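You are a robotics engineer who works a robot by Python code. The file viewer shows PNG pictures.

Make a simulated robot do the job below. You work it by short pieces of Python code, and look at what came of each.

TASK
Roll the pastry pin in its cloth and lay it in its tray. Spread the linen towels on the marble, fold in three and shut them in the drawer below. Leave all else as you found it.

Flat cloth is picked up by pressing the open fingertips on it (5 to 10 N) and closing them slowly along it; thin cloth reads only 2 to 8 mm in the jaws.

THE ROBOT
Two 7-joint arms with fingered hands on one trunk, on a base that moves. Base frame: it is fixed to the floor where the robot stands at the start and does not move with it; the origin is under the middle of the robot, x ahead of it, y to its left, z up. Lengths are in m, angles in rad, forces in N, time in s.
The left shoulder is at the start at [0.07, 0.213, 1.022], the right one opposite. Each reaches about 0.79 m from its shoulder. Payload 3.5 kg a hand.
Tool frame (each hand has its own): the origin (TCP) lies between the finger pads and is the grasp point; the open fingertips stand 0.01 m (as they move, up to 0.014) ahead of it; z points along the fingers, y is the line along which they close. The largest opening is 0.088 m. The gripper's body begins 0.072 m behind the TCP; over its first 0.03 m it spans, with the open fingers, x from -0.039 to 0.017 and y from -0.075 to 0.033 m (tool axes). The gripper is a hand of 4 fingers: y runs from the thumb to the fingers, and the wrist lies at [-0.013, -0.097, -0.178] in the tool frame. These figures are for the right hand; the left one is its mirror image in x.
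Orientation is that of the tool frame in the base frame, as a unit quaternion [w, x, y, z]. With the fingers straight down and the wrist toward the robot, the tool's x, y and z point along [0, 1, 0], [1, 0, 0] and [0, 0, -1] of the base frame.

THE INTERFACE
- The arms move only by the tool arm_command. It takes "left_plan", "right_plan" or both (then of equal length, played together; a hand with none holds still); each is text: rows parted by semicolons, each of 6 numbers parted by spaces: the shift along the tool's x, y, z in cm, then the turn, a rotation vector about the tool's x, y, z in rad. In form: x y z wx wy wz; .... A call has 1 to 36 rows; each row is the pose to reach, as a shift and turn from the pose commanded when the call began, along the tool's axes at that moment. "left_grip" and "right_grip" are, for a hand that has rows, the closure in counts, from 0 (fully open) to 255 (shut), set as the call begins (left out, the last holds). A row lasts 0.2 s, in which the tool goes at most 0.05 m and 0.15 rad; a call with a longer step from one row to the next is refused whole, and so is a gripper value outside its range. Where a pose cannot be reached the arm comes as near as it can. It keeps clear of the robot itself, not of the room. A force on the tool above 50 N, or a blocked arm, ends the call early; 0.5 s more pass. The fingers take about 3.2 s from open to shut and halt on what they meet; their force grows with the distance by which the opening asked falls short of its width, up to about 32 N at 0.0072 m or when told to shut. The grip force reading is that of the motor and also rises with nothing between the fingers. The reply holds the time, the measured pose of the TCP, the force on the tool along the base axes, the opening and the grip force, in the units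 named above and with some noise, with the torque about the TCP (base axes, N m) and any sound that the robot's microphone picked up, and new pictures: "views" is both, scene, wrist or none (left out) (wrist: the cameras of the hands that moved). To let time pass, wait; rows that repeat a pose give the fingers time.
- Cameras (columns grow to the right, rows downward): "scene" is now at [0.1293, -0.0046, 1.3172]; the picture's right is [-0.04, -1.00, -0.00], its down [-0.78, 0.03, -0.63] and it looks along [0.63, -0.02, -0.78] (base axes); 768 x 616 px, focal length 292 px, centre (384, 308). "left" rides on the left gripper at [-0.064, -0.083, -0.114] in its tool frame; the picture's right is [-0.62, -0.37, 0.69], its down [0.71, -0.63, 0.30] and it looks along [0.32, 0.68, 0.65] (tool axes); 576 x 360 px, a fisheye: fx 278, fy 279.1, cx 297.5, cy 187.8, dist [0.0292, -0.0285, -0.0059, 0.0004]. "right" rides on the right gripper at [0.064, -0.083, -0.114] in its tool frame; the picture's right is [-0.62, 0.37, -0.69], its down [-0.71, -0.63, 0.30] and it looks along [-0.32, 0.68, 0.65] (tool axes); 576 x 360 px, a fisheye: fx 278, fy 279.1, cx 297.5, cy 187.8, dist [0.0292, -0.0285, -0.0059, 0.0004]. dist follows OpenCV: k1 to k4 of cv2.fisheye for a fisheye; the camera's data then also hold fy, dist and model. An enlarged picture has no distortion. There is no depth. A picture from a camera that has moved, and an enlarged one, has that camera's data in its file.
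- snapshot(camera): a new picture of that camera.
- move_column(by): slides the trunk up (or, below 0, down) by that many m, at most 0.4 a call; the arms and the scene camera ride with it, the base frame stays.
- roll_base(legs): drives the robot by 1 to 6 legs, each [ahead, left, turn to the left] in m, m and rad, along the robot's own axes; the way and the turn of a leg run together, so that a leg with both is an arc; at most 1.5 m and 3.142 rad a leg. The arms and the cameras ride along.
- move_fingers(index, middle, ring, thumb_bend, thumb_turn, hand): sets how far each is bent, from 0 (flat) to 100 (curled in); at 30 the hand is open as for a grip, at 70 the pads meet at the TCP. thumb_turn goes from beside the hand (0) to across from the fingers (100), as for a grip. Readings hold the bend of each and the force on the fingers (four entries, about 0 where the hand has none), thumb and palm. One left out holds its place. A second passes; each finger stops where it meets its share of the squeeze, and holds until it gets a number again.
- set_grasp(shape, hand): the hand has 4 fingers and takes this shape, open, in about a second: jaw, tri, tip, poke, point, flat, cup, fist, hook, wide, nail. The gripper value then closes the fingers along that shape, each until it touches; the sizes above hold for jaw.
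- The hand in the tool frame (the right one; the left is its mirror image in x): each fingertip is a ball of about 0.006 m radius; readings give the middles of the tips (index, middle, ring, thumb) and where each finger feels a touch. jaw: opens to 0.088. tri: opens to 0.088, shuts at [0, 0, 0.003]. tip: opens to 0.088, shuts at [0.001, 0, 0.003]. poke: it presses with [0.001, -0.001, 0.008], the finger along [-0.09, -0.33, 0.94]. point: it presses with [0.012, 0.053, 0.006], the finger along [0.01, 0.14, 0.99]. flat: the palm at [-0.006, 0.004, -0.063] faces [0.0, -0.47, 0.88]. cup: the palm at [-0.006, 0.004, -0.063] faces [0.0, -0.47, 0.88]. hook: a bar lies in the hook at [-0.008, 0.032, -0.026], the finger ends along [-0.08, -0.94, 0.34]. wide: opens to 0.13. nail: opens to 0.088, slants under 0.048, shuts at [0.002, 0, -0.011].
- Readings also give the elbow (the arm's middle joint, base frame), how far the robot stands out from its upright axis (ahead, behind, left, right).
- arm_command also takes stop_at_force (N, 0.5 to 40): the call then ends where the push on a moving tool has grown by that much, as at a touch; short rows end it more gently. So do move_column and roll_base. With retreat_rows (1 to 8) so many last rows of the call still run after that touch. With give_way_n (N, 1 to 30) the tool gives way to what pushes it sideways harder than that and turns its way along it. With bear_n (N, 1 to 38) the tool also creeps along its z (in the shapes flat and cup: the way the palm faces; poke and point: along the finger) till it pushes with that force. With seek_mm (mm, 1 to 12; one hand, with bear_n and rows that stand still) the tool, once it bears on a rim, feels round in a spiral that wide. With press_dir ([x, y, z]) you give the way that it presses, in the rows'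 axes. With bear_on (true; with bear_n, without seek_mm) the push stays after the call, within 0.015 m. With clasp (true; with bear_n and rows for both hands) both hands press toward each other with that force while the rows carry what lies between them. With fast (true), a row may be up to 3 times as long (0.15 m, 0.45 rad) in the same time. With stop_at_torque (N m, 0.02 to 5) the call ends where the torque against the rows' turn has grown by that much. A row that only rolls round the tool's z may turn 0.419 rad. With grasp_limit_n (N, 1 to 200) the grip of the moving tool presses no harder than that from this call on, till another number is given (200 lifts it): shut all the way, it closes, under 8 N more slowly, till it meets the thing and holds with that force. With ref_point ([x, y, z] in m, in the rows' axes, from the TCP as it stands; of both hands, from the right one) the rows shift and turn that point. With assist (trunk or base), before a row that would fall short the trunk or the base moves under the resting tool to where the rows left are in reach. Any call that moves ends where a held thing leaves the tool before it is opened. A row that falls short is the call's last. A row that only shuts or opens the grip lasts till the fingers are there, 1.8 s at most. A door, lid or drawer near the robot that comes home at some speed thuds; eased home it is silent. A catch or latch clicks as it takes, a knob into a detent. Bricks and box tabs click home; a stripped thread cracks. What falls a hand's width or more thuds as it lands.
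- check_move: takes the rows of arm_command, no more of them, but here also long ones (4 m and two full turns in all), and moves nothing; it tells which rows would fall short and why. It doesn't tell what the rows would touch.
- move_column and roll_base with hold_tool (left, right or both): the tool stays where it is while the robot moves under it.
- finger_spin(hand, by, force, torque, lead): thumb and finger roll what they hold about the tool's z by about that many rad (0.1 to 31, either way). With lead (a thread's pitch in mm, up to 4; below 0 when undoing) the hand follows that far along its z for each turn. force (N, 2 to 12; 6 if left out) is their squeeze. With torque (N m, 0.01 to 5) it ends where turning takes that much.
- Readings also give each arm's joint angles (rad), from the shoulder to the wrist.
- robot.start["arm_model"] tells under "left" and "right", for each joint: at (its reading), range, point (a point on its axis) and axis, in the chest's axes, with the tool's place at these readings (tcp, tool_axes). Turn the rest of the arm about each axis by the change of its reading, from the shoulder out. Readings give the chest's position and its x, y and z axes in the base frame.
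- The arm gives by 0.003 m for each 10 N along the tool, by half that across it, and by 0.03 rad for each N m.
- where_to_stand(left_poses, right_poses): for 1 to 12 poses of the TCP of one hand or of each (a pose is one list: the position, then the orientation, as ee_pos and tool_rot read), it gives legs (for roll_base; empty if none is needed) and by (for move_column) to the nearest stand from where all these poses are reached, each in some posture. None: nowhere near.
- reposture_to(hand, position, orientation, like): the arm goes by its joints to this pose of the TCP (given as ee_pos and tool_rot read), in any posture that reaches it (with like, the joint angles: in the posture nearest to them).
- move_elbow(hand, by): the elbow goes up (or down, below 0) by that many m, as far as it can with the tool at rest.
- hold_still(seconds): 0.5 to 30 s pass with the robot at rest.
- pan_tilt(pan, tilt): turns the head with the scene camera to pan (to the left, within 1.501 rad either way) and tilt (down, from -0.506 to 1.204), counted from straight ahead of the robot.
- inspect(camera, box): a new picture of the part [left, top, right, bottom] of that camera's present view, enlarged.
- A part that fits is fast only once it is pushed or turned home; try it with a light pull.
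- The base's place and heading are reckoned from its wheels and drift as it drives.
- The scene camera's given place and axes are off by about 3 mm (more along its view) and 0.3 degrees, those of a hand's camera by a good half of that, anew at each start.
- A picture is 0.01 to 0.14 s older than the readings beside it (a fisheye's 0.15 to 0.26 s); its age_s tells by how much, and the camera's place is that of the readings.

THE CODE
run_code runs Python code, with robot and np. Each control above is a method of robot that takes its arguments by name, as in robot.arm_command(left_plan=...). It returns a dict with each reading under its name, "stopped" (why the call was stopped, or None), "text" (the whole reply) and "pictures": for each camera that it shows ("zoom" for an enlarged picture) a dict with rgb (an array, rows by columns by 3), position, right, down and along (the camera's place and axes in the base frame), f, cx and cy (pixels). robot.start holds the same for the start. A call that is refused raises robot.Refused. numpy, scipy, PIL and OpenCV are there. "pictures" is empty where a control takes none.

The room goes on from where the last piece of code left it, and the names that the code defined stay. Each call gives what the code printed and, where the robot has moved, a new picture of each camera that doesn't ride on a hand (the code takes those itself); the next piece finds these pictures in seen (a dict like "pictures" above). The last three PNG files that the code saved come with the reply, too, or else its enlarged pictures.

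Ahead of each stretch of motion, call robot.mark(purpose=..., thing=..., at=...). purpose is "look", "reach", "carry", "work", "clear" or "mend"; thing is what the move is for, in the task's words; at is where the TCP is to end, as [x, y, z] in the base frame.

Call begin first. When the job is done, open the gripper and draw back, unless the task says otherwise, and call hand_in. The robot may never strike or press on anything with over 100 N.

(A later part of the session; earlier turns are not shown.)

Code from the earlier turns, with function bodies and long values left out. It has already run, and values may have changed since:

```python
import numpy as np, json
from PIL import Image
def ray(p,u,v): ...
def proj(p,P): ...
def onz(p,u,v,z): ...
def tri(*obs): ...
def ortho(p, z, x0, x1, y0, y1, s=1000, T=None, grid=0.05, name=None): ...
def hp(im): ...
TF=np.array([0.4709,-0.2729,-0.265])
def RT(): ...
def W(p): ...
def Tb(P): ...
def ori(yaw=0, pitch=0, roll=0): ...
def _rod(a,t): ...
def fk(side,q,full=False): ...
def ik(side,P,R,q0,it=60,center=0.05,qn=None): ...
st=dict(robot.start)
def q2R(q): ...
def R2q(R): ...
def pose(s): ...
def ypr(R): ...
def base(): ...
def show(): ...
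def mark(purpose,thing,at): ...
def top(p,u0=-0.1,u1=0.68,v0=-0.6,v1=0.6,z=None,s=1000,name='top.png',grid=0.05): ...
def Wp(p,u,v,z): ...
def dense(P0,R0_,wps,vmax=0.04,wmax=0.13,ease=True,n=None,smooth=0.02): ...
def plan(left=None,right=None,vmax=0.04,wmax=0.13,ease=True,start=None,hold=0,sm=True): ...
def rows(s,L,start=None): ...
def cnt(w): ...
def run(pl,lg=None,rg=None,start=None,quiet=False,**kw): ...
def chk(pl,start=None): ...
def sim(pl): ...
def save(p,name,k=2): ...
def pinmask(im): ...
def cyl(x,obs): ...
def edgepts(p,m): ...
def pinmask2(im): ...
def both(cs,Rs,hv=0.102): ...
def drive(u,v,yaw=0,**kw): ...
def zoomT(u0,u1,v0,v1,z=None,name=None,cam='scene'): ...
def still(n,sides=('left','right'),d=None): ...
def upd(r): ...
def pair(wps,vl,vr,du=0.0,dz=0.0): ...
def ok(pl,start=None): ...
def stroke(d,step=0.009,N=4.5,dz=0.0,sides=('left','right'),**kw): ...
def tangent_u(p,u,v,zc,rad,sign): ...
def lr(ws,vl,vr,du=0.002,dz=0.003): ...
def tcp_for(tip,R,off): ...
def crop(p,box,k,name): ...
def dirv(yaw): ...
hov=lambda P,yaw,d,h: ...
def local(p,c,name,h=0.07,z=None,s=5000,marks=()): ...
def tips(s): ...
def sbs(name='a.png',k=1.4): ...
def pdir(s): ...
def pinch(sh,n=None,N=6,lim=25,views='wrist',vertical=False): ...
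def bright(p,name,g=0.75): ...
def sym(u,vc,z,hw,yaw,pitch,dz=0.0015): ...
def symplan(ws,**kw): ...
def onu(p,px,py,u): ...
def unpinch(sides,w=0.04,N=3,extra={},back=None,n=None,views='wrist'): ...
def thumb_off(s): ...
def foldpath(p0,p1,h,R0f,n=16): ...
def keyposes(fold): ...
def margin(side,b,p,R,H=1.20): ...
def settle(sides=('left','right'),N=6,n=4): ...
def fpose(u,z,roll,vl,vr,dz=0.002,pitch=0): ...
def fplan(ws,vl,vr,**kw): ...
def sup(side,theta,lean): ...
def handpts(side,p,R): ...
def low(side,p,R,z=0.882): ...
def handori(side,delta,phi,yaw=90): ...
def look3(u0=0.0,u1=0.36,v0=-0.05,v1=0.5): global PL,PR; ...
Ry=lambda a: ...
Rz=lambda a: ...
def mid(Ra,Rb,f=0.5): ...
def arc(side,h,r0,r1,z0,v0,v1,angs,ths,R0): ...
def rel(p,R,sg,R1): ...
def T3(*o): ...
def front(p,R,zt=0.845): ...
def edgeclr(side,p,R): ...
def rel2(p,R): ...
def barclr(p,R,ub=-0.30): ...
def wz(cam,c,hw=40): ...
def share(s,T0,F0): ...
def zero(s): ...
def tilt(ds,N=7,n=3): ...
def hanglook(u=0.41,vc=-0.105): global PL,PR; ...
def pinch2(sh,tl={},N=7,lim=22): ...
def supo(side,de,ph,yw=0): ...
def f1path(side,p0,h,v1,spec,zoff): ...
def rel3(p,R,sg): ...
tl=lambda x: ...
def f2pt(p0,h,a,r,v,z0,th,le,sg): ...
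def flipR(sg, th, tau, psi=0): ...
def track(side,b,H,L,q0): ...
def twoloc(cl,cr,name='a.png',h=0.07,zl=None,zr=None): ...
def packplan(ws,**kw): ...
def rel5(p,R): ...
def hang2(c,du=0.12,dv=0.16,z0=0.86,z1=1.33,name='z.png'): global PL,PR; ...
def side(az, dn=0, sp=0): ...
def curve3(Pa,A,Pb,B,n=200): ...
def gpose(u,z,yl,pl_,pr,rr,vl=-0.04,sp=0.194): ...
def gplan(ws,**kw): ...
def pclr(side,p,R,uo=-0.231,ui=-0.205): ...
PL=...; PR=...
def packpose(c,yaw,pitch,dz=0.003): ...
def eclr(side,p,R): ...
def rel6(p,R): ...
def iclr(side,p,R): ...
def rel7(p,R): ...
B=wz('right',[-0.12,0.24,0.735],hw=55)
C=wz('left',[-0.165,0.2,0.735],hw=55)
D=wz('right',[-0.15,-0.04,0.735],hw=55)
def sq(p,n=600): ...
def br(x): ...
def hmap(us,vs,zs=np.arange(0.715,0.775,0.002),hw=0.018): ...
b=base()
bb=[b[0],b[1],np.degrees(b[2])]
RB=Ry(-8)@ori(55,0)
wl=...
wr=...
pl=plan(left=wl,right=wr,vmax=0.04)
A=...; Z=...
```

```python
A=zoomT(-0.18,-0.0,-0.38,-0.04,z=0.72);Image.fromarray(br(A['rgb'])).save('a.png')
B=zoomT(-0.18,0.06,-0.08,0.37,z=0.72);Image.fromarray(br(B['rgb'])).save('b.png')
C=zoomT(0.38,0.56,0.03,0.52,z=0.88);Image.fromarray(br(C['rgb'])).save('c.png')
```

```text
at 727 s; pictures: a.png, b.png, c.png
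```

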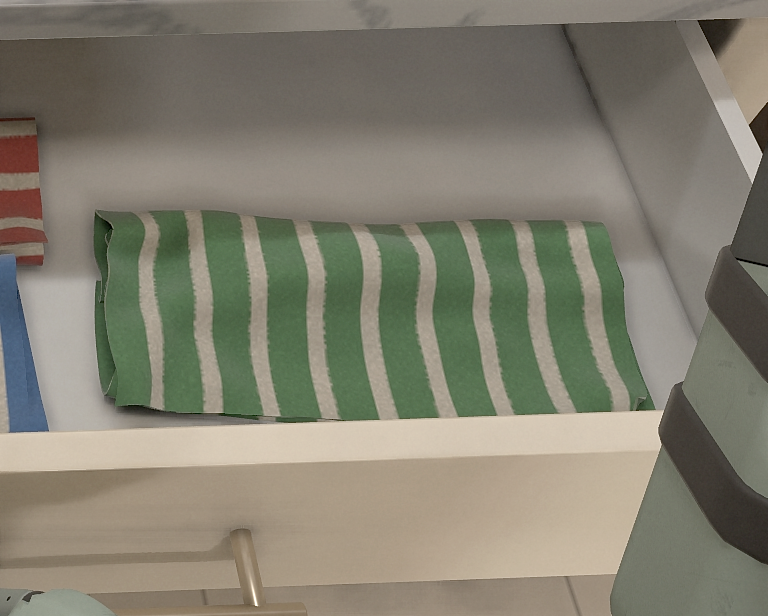

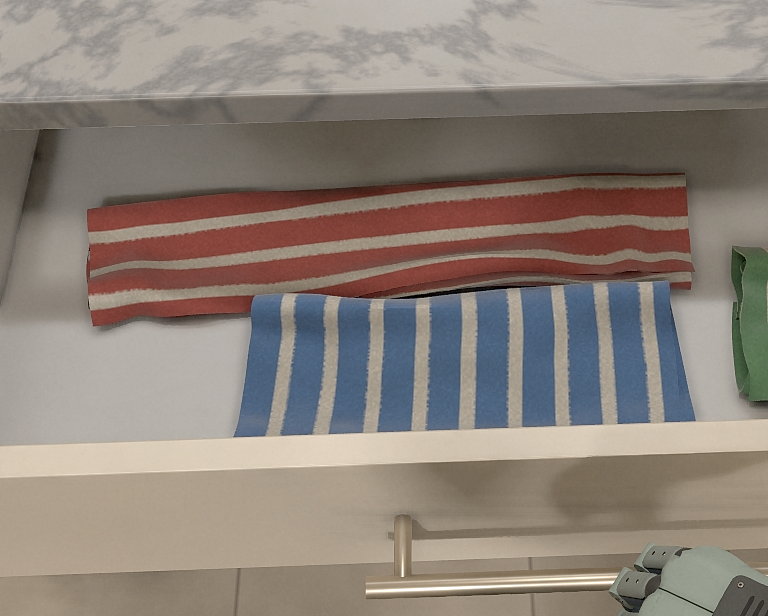

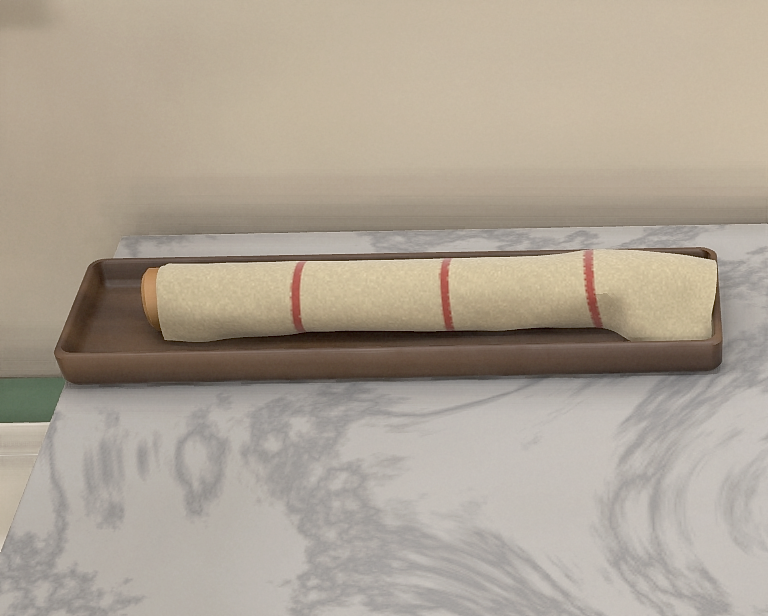

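```python
p0,R0_=pose('right')
L=[(np.array([-0.318,0,z]),RB) for z in(0.815,0.795,0.779)]+[(np.array([-0.315,0,0.771]),RB),(np.array([-0.308,0,0.768]),RB),(np.array([-0.301,0,0.768]),RB),(np.array([-0.293,0,0.768]),RB),(np.array([-0.282,0,0.768]),RB)]
us=[-0.266,-0.246,-0.225,-0.204,-0.183,-0.162,-0.141,-0.121,-0.104,-0.091,-0.082,-0.077]
for i,u in enumerate(us): L.append((np.array([u,0,0.768]),Ry(-8-8*(i+1)/len(us))@ori(55,0)))
pl={'right':L}
pe=(np.array([-0.052,0,0.768]),Ry(-16)@ori(55,0))
print(eclr('right',*pe),{k:(v[0].round(3),v[1]) for k,v in handpts('right',*pe).items()})
if ok(pl):
    mark('work','drawer',[-0.056,0,0.768])
    run(pl)
    Z=zoomT(-0.12,0.05,-0.45,0.45,z=0.76,name='z.png')
```

```text
(0.022, 'knR') {'cam': (array([-0.18 , -0.031,  0.85 ]), 0.018), 'wrist': (array([-0.155, -0.079,  0.924]), 0.052), 'knI': (array([-0.063,  0.028,  0.84 ]), 0.012), 'knR': (array([-0.034,  0.007,  0.848]), 0.012), 'pipR': (array([-0.028,  0.006,  0.811]), 0.009), 'pipI': (array([-0.053,  0.024,  0.804]), 0.009), 'ring': (array([-0.031, -0.008,  0.774]), 0.006), 'thenar': (array([-0.089, -0.033,  0.815]), 0.018), 'heel': (array([-0.108, -0.051,  0.877]), 0.033)}
20 rows: every row is in reach
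t 732.3 stopped None base [-0.6176  0.0984 -0.004 ] chest z 1.1967
  left [-0.1592  0.4199  0.9411] [ 0.1 -0.2  0.1] F [-0.6  0.6 -0.5] open 0.036 gf 0.1 ff [0.0, 0.0, 0.1, 0.0, 0.0, 0.0] q [ 2.2   1.29  0.77  2.18  0.85  0.44 -0.84]
  right [-0.0774  0.0013  0.7678] [ 54.3   9.4 -12.8] F [-0.1 -0.7 -0.1] open 0.0286 gf 0.1 ff [0.1, 0.1, 0.0, 0.1, 0.1, 0.0] q [ 1.67  0.11  0.08  1.51 -0.56  0.39 -1.24]
at 732 s; pictures: scene, z.png
```

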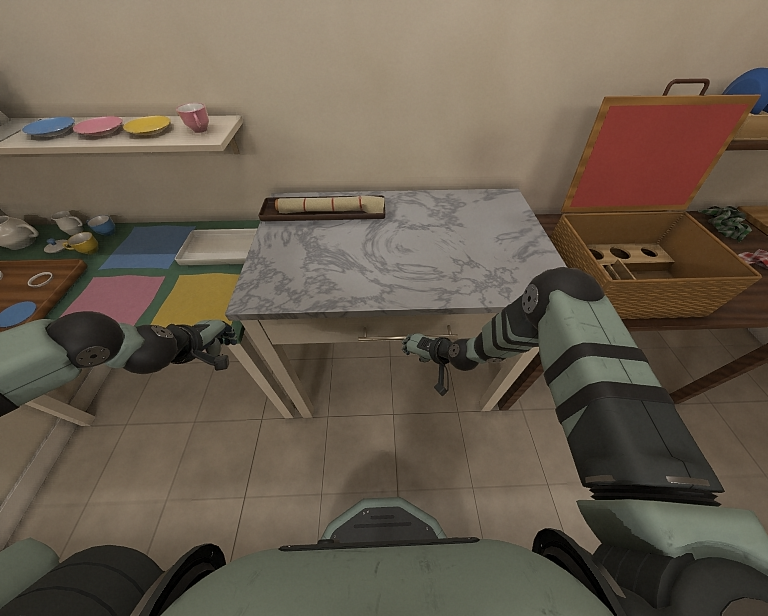

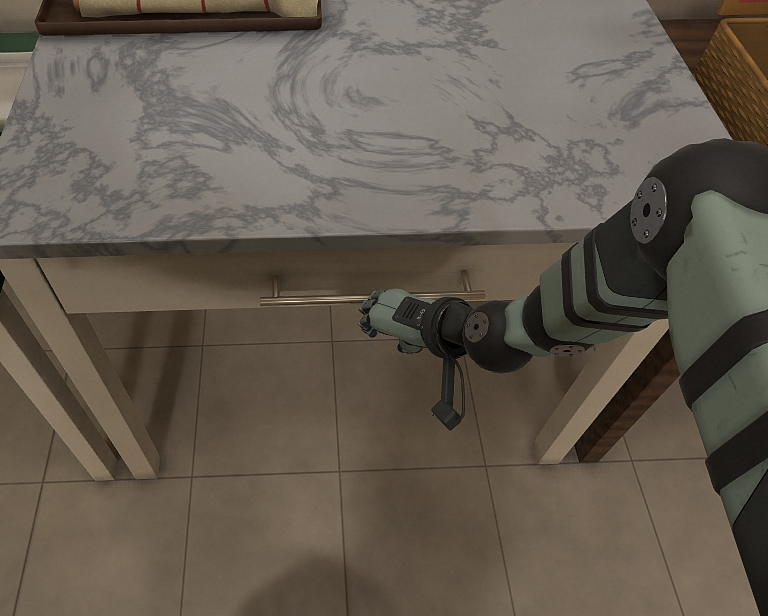

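```python
print(Wp(Z,261,302,0.781),Wp(Z,485,294,0.781)); print(st.get('sound'), [k for k in st if 'sound' in k or 'heard' in k])
```

```text
[-0.0261  0.1545  0.781 ] [-0.0244 -0.1332  0.781 ]
None ['heard']
at 732 s; pictures: none, as the robot has not moved
```

```python
print(st['heard'])
pl={'right':[(np.array([u,0,0.768]),Ry(-16)@ori(55,0)) for u in np.arange(-0.073,-0.046,0.003)]}
mark('work','drawer',[-0.056,0,0.768])
run(pl,stop_at_force=6); print(st['heard'])
Z=zoomT(-0.12,0.05,-0.45,0.45,z=0.76,name='z.png')
```

```text
click
t 734.4 stopped stopped in row 8 (right hand): the force on the tool changed by as much as was asked; the commanded pose now lies on the row's line, as far along as the tool got base [-0.6177  0.0983 -0.004 ] chest z 1.1968
  left [-0.1597  0.4197  0.9411] [ 0.1 -0.2  0.1] F [-0.9  0.5 -0.5] open 0.036 gf 0.1 ff [0.0, 0.0, 0.0, 0.0, 0.0, 0.0] q [ 2.19  1.28  0.77  2.17  0.85  0.44 -0.84]
  right [-0.0628  0.0013  0.7678] [ 53.9   9.6 -13. ] F [-5.5 -0.3  0.8] open 0.0281 gf 0.0 ff [0.1, 0.0, 5.4, 0.1, 0.1, 0.0] q [ 1.66  0.1   0.08  1.45 -0.54  0.35 -1.2 ]
  off right [-0.0138  0.0013 -0.0002]
click
at 734 s; pictures: scene, z.png
```

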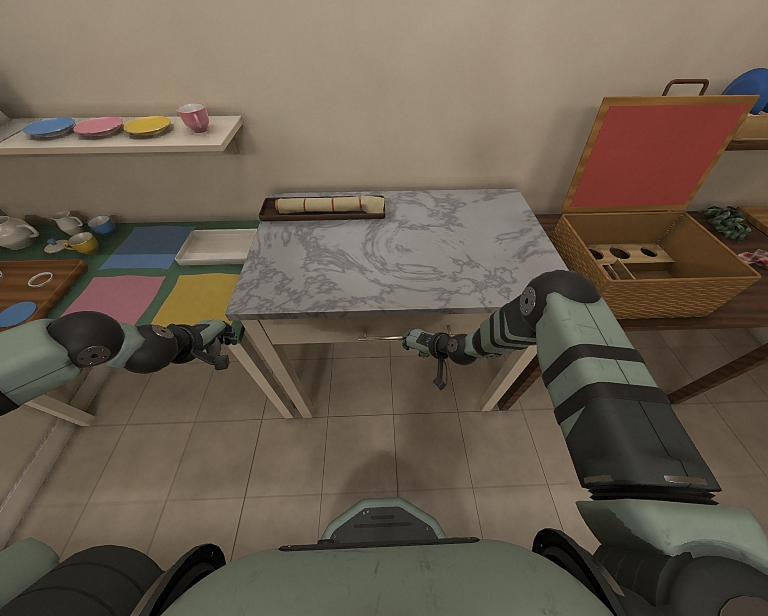

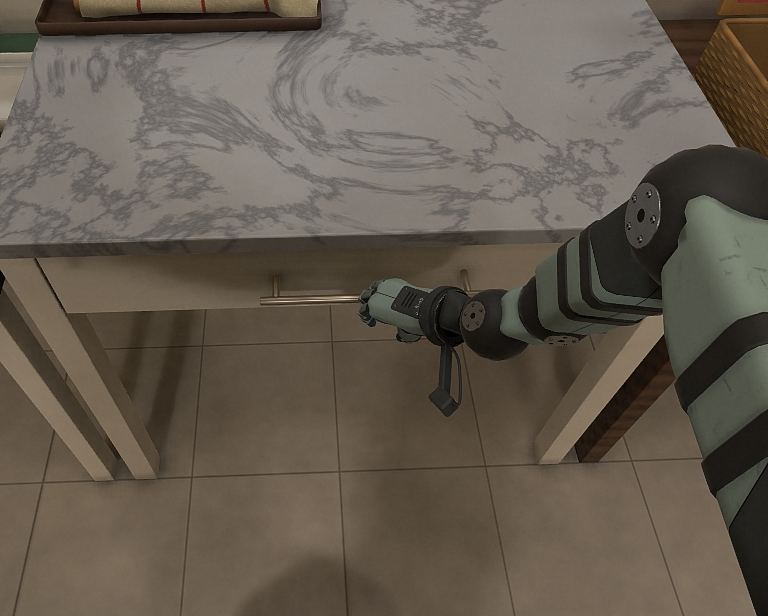

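```python
pL,RL=pose('left')
pl=plan(left=[(pL+[-0.005,0,0.005],RL),(pL+[-0.02,0,0.02],RL)],right=[([-0.12,-0.005,0.772],Ry(-14)@ori(52,0)),([-0.20,-0.08,0.86],Ry(-4)@ori(30,0))],vmax=0.03)
if ok(pl):
    mark('clear','drawer',[-0.20,-0.08,0.86])
    run(pl,lg=0.088,rg=0.088)
    Z=zoomT(-0.12,0.6,-0.55,0.55,z=0.80,name='z.png')
    B=zoomT(-0.06,0.05,-0.2,0.2,z=0.76,name='b.png')
```

```text
9 rows: every row is in reach
t 736.8 stopped None base [-0.6177  0.0983 -0.004 ] chest z 1.1966
  left [-0.1789  0.4195  0.9605] [ 0.1 -0.2  0.1] F [-0.3  0.4 -0.5] open 0.0823 gf 0.1 ff [0.0, 0.0, 0.0, 0.0, 0.1, 0.2] q [ 2.29  1.35  0.79  2.26  0.98  0.42 -0.8 ]
  right [-0.1975 -0.0812  0.8612] [29.9  3.3 -2.1] F [ 0.3 -0.3  0. ] open 0.0813 gf 0.1 ff [0.0, 0.0, 0.0, 0.0, 0.0, 0.0] q [ 2.11  0.31 -0.07  2.25 -0.49  0.62 -1.07]
at 738 s; pictures: scene, z.png, b.png
```

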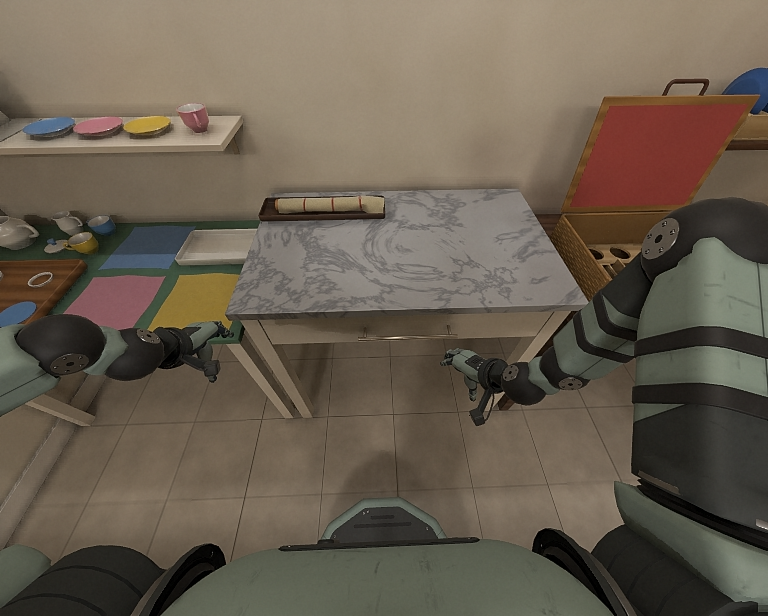

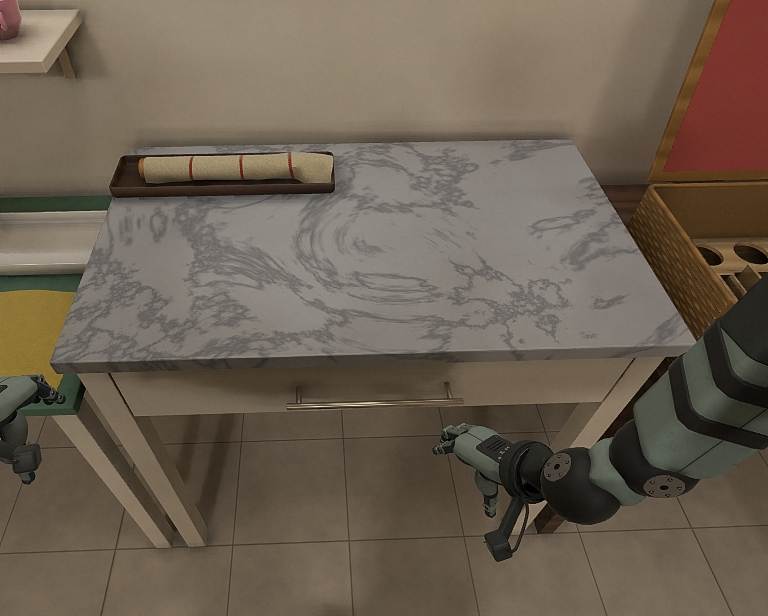

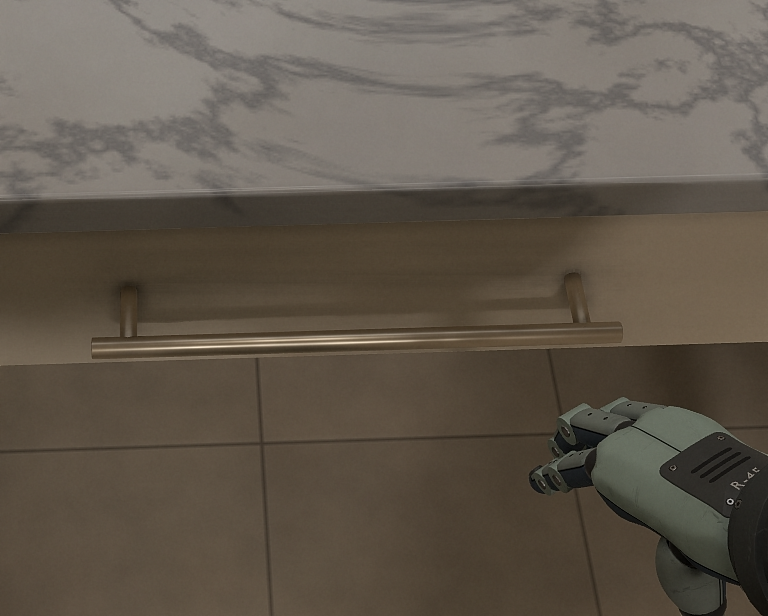

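```python
print(Wp(B,92,347,0.781),Wp(B,622,332,0.781))
S0=robot.start['pictures']['scene'];S=robot.snapshot(camera='scene')['pictures']['scene']
Image.fromarray(np.hstack([S0['rgb'],S['rgb']])).save('a.png')
a=ortho(S0,0.88,-0.1,0.75,-1.0,1.0,s=700,T=TF,grid=0.1);b=ortho(S,0.88,-0.1,0.75,-1.0,1.0,s=700,T=TF,grid=0.1)
Image.fromarray(np.vstack([a,b])).save('b.png')
```

```text
[-0.0245  0.1552  0.781 ] [-0.0254 -0.1332  0.781 ]
at 740 s; pictures: a.png, b.png
```

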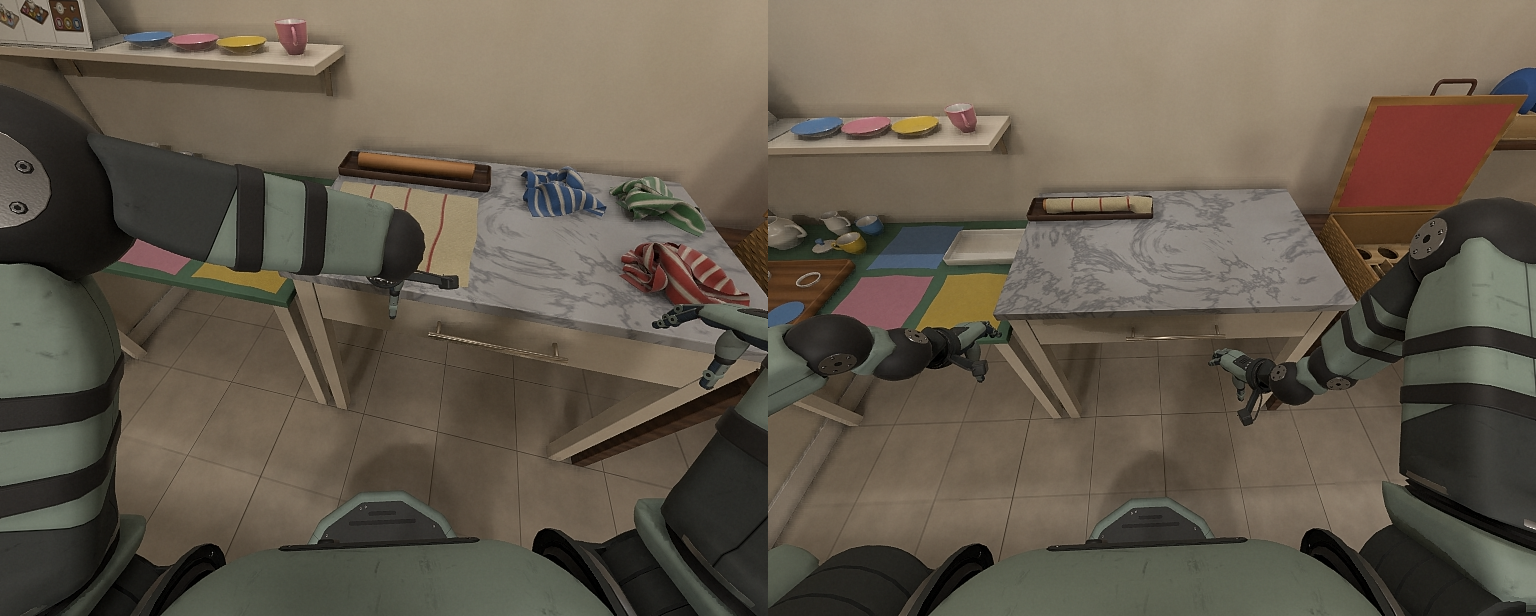

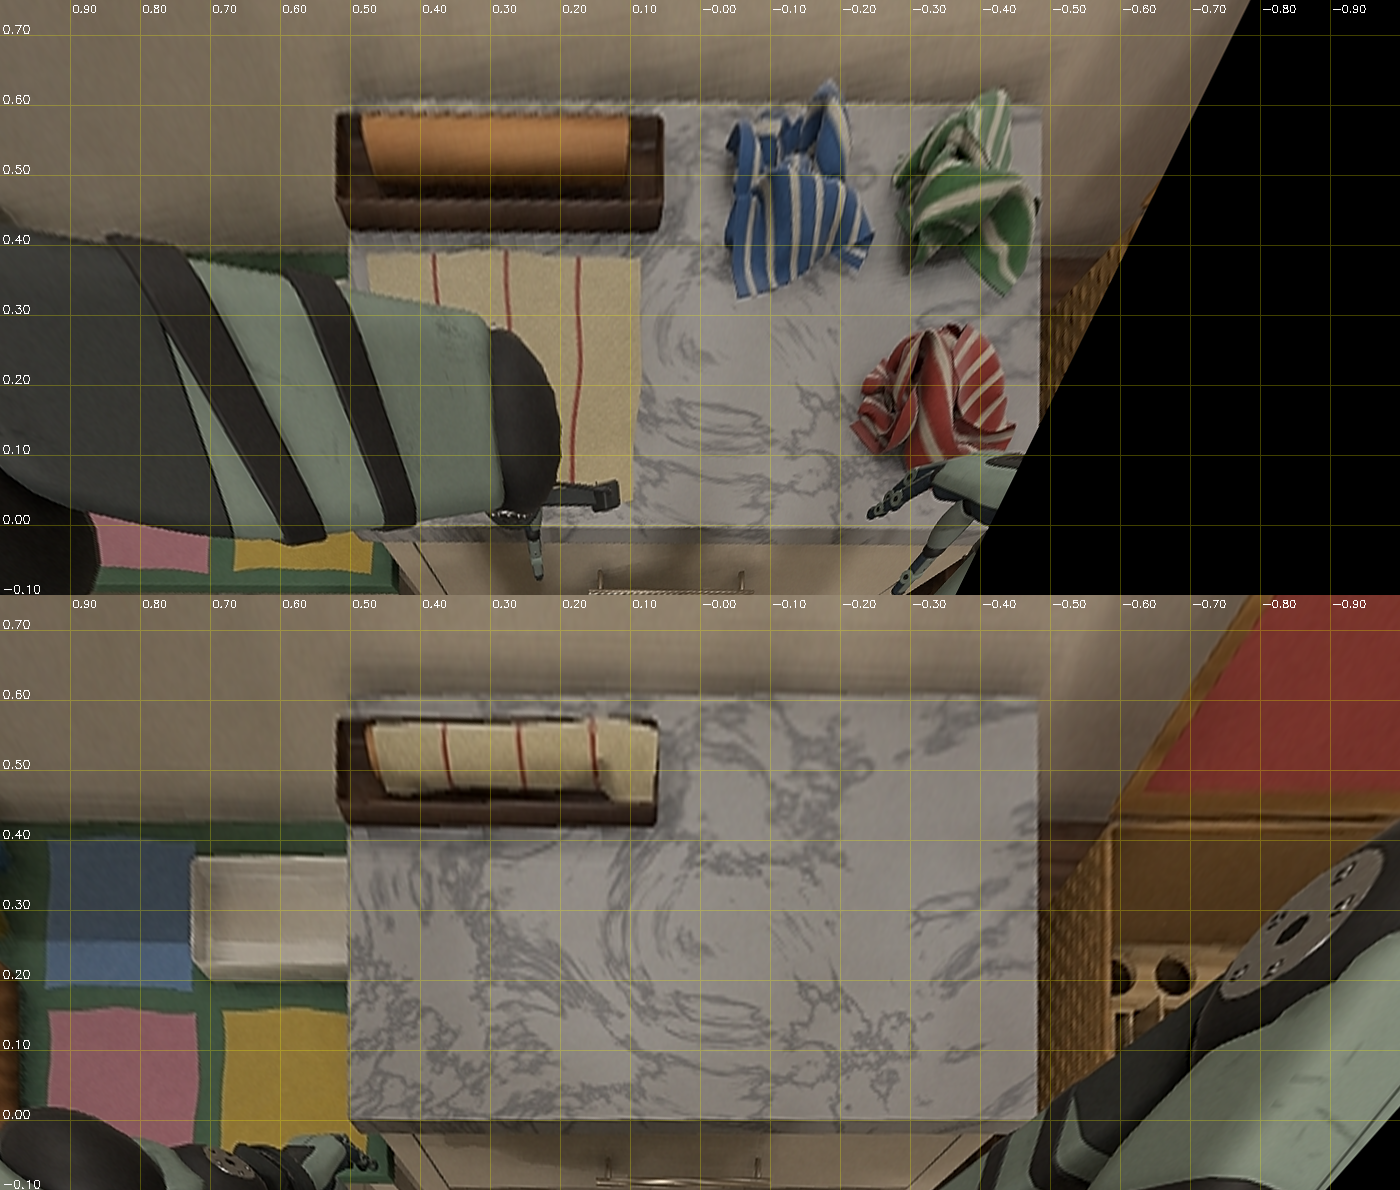

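Request:
hand_in()

```text
Handed in.
```

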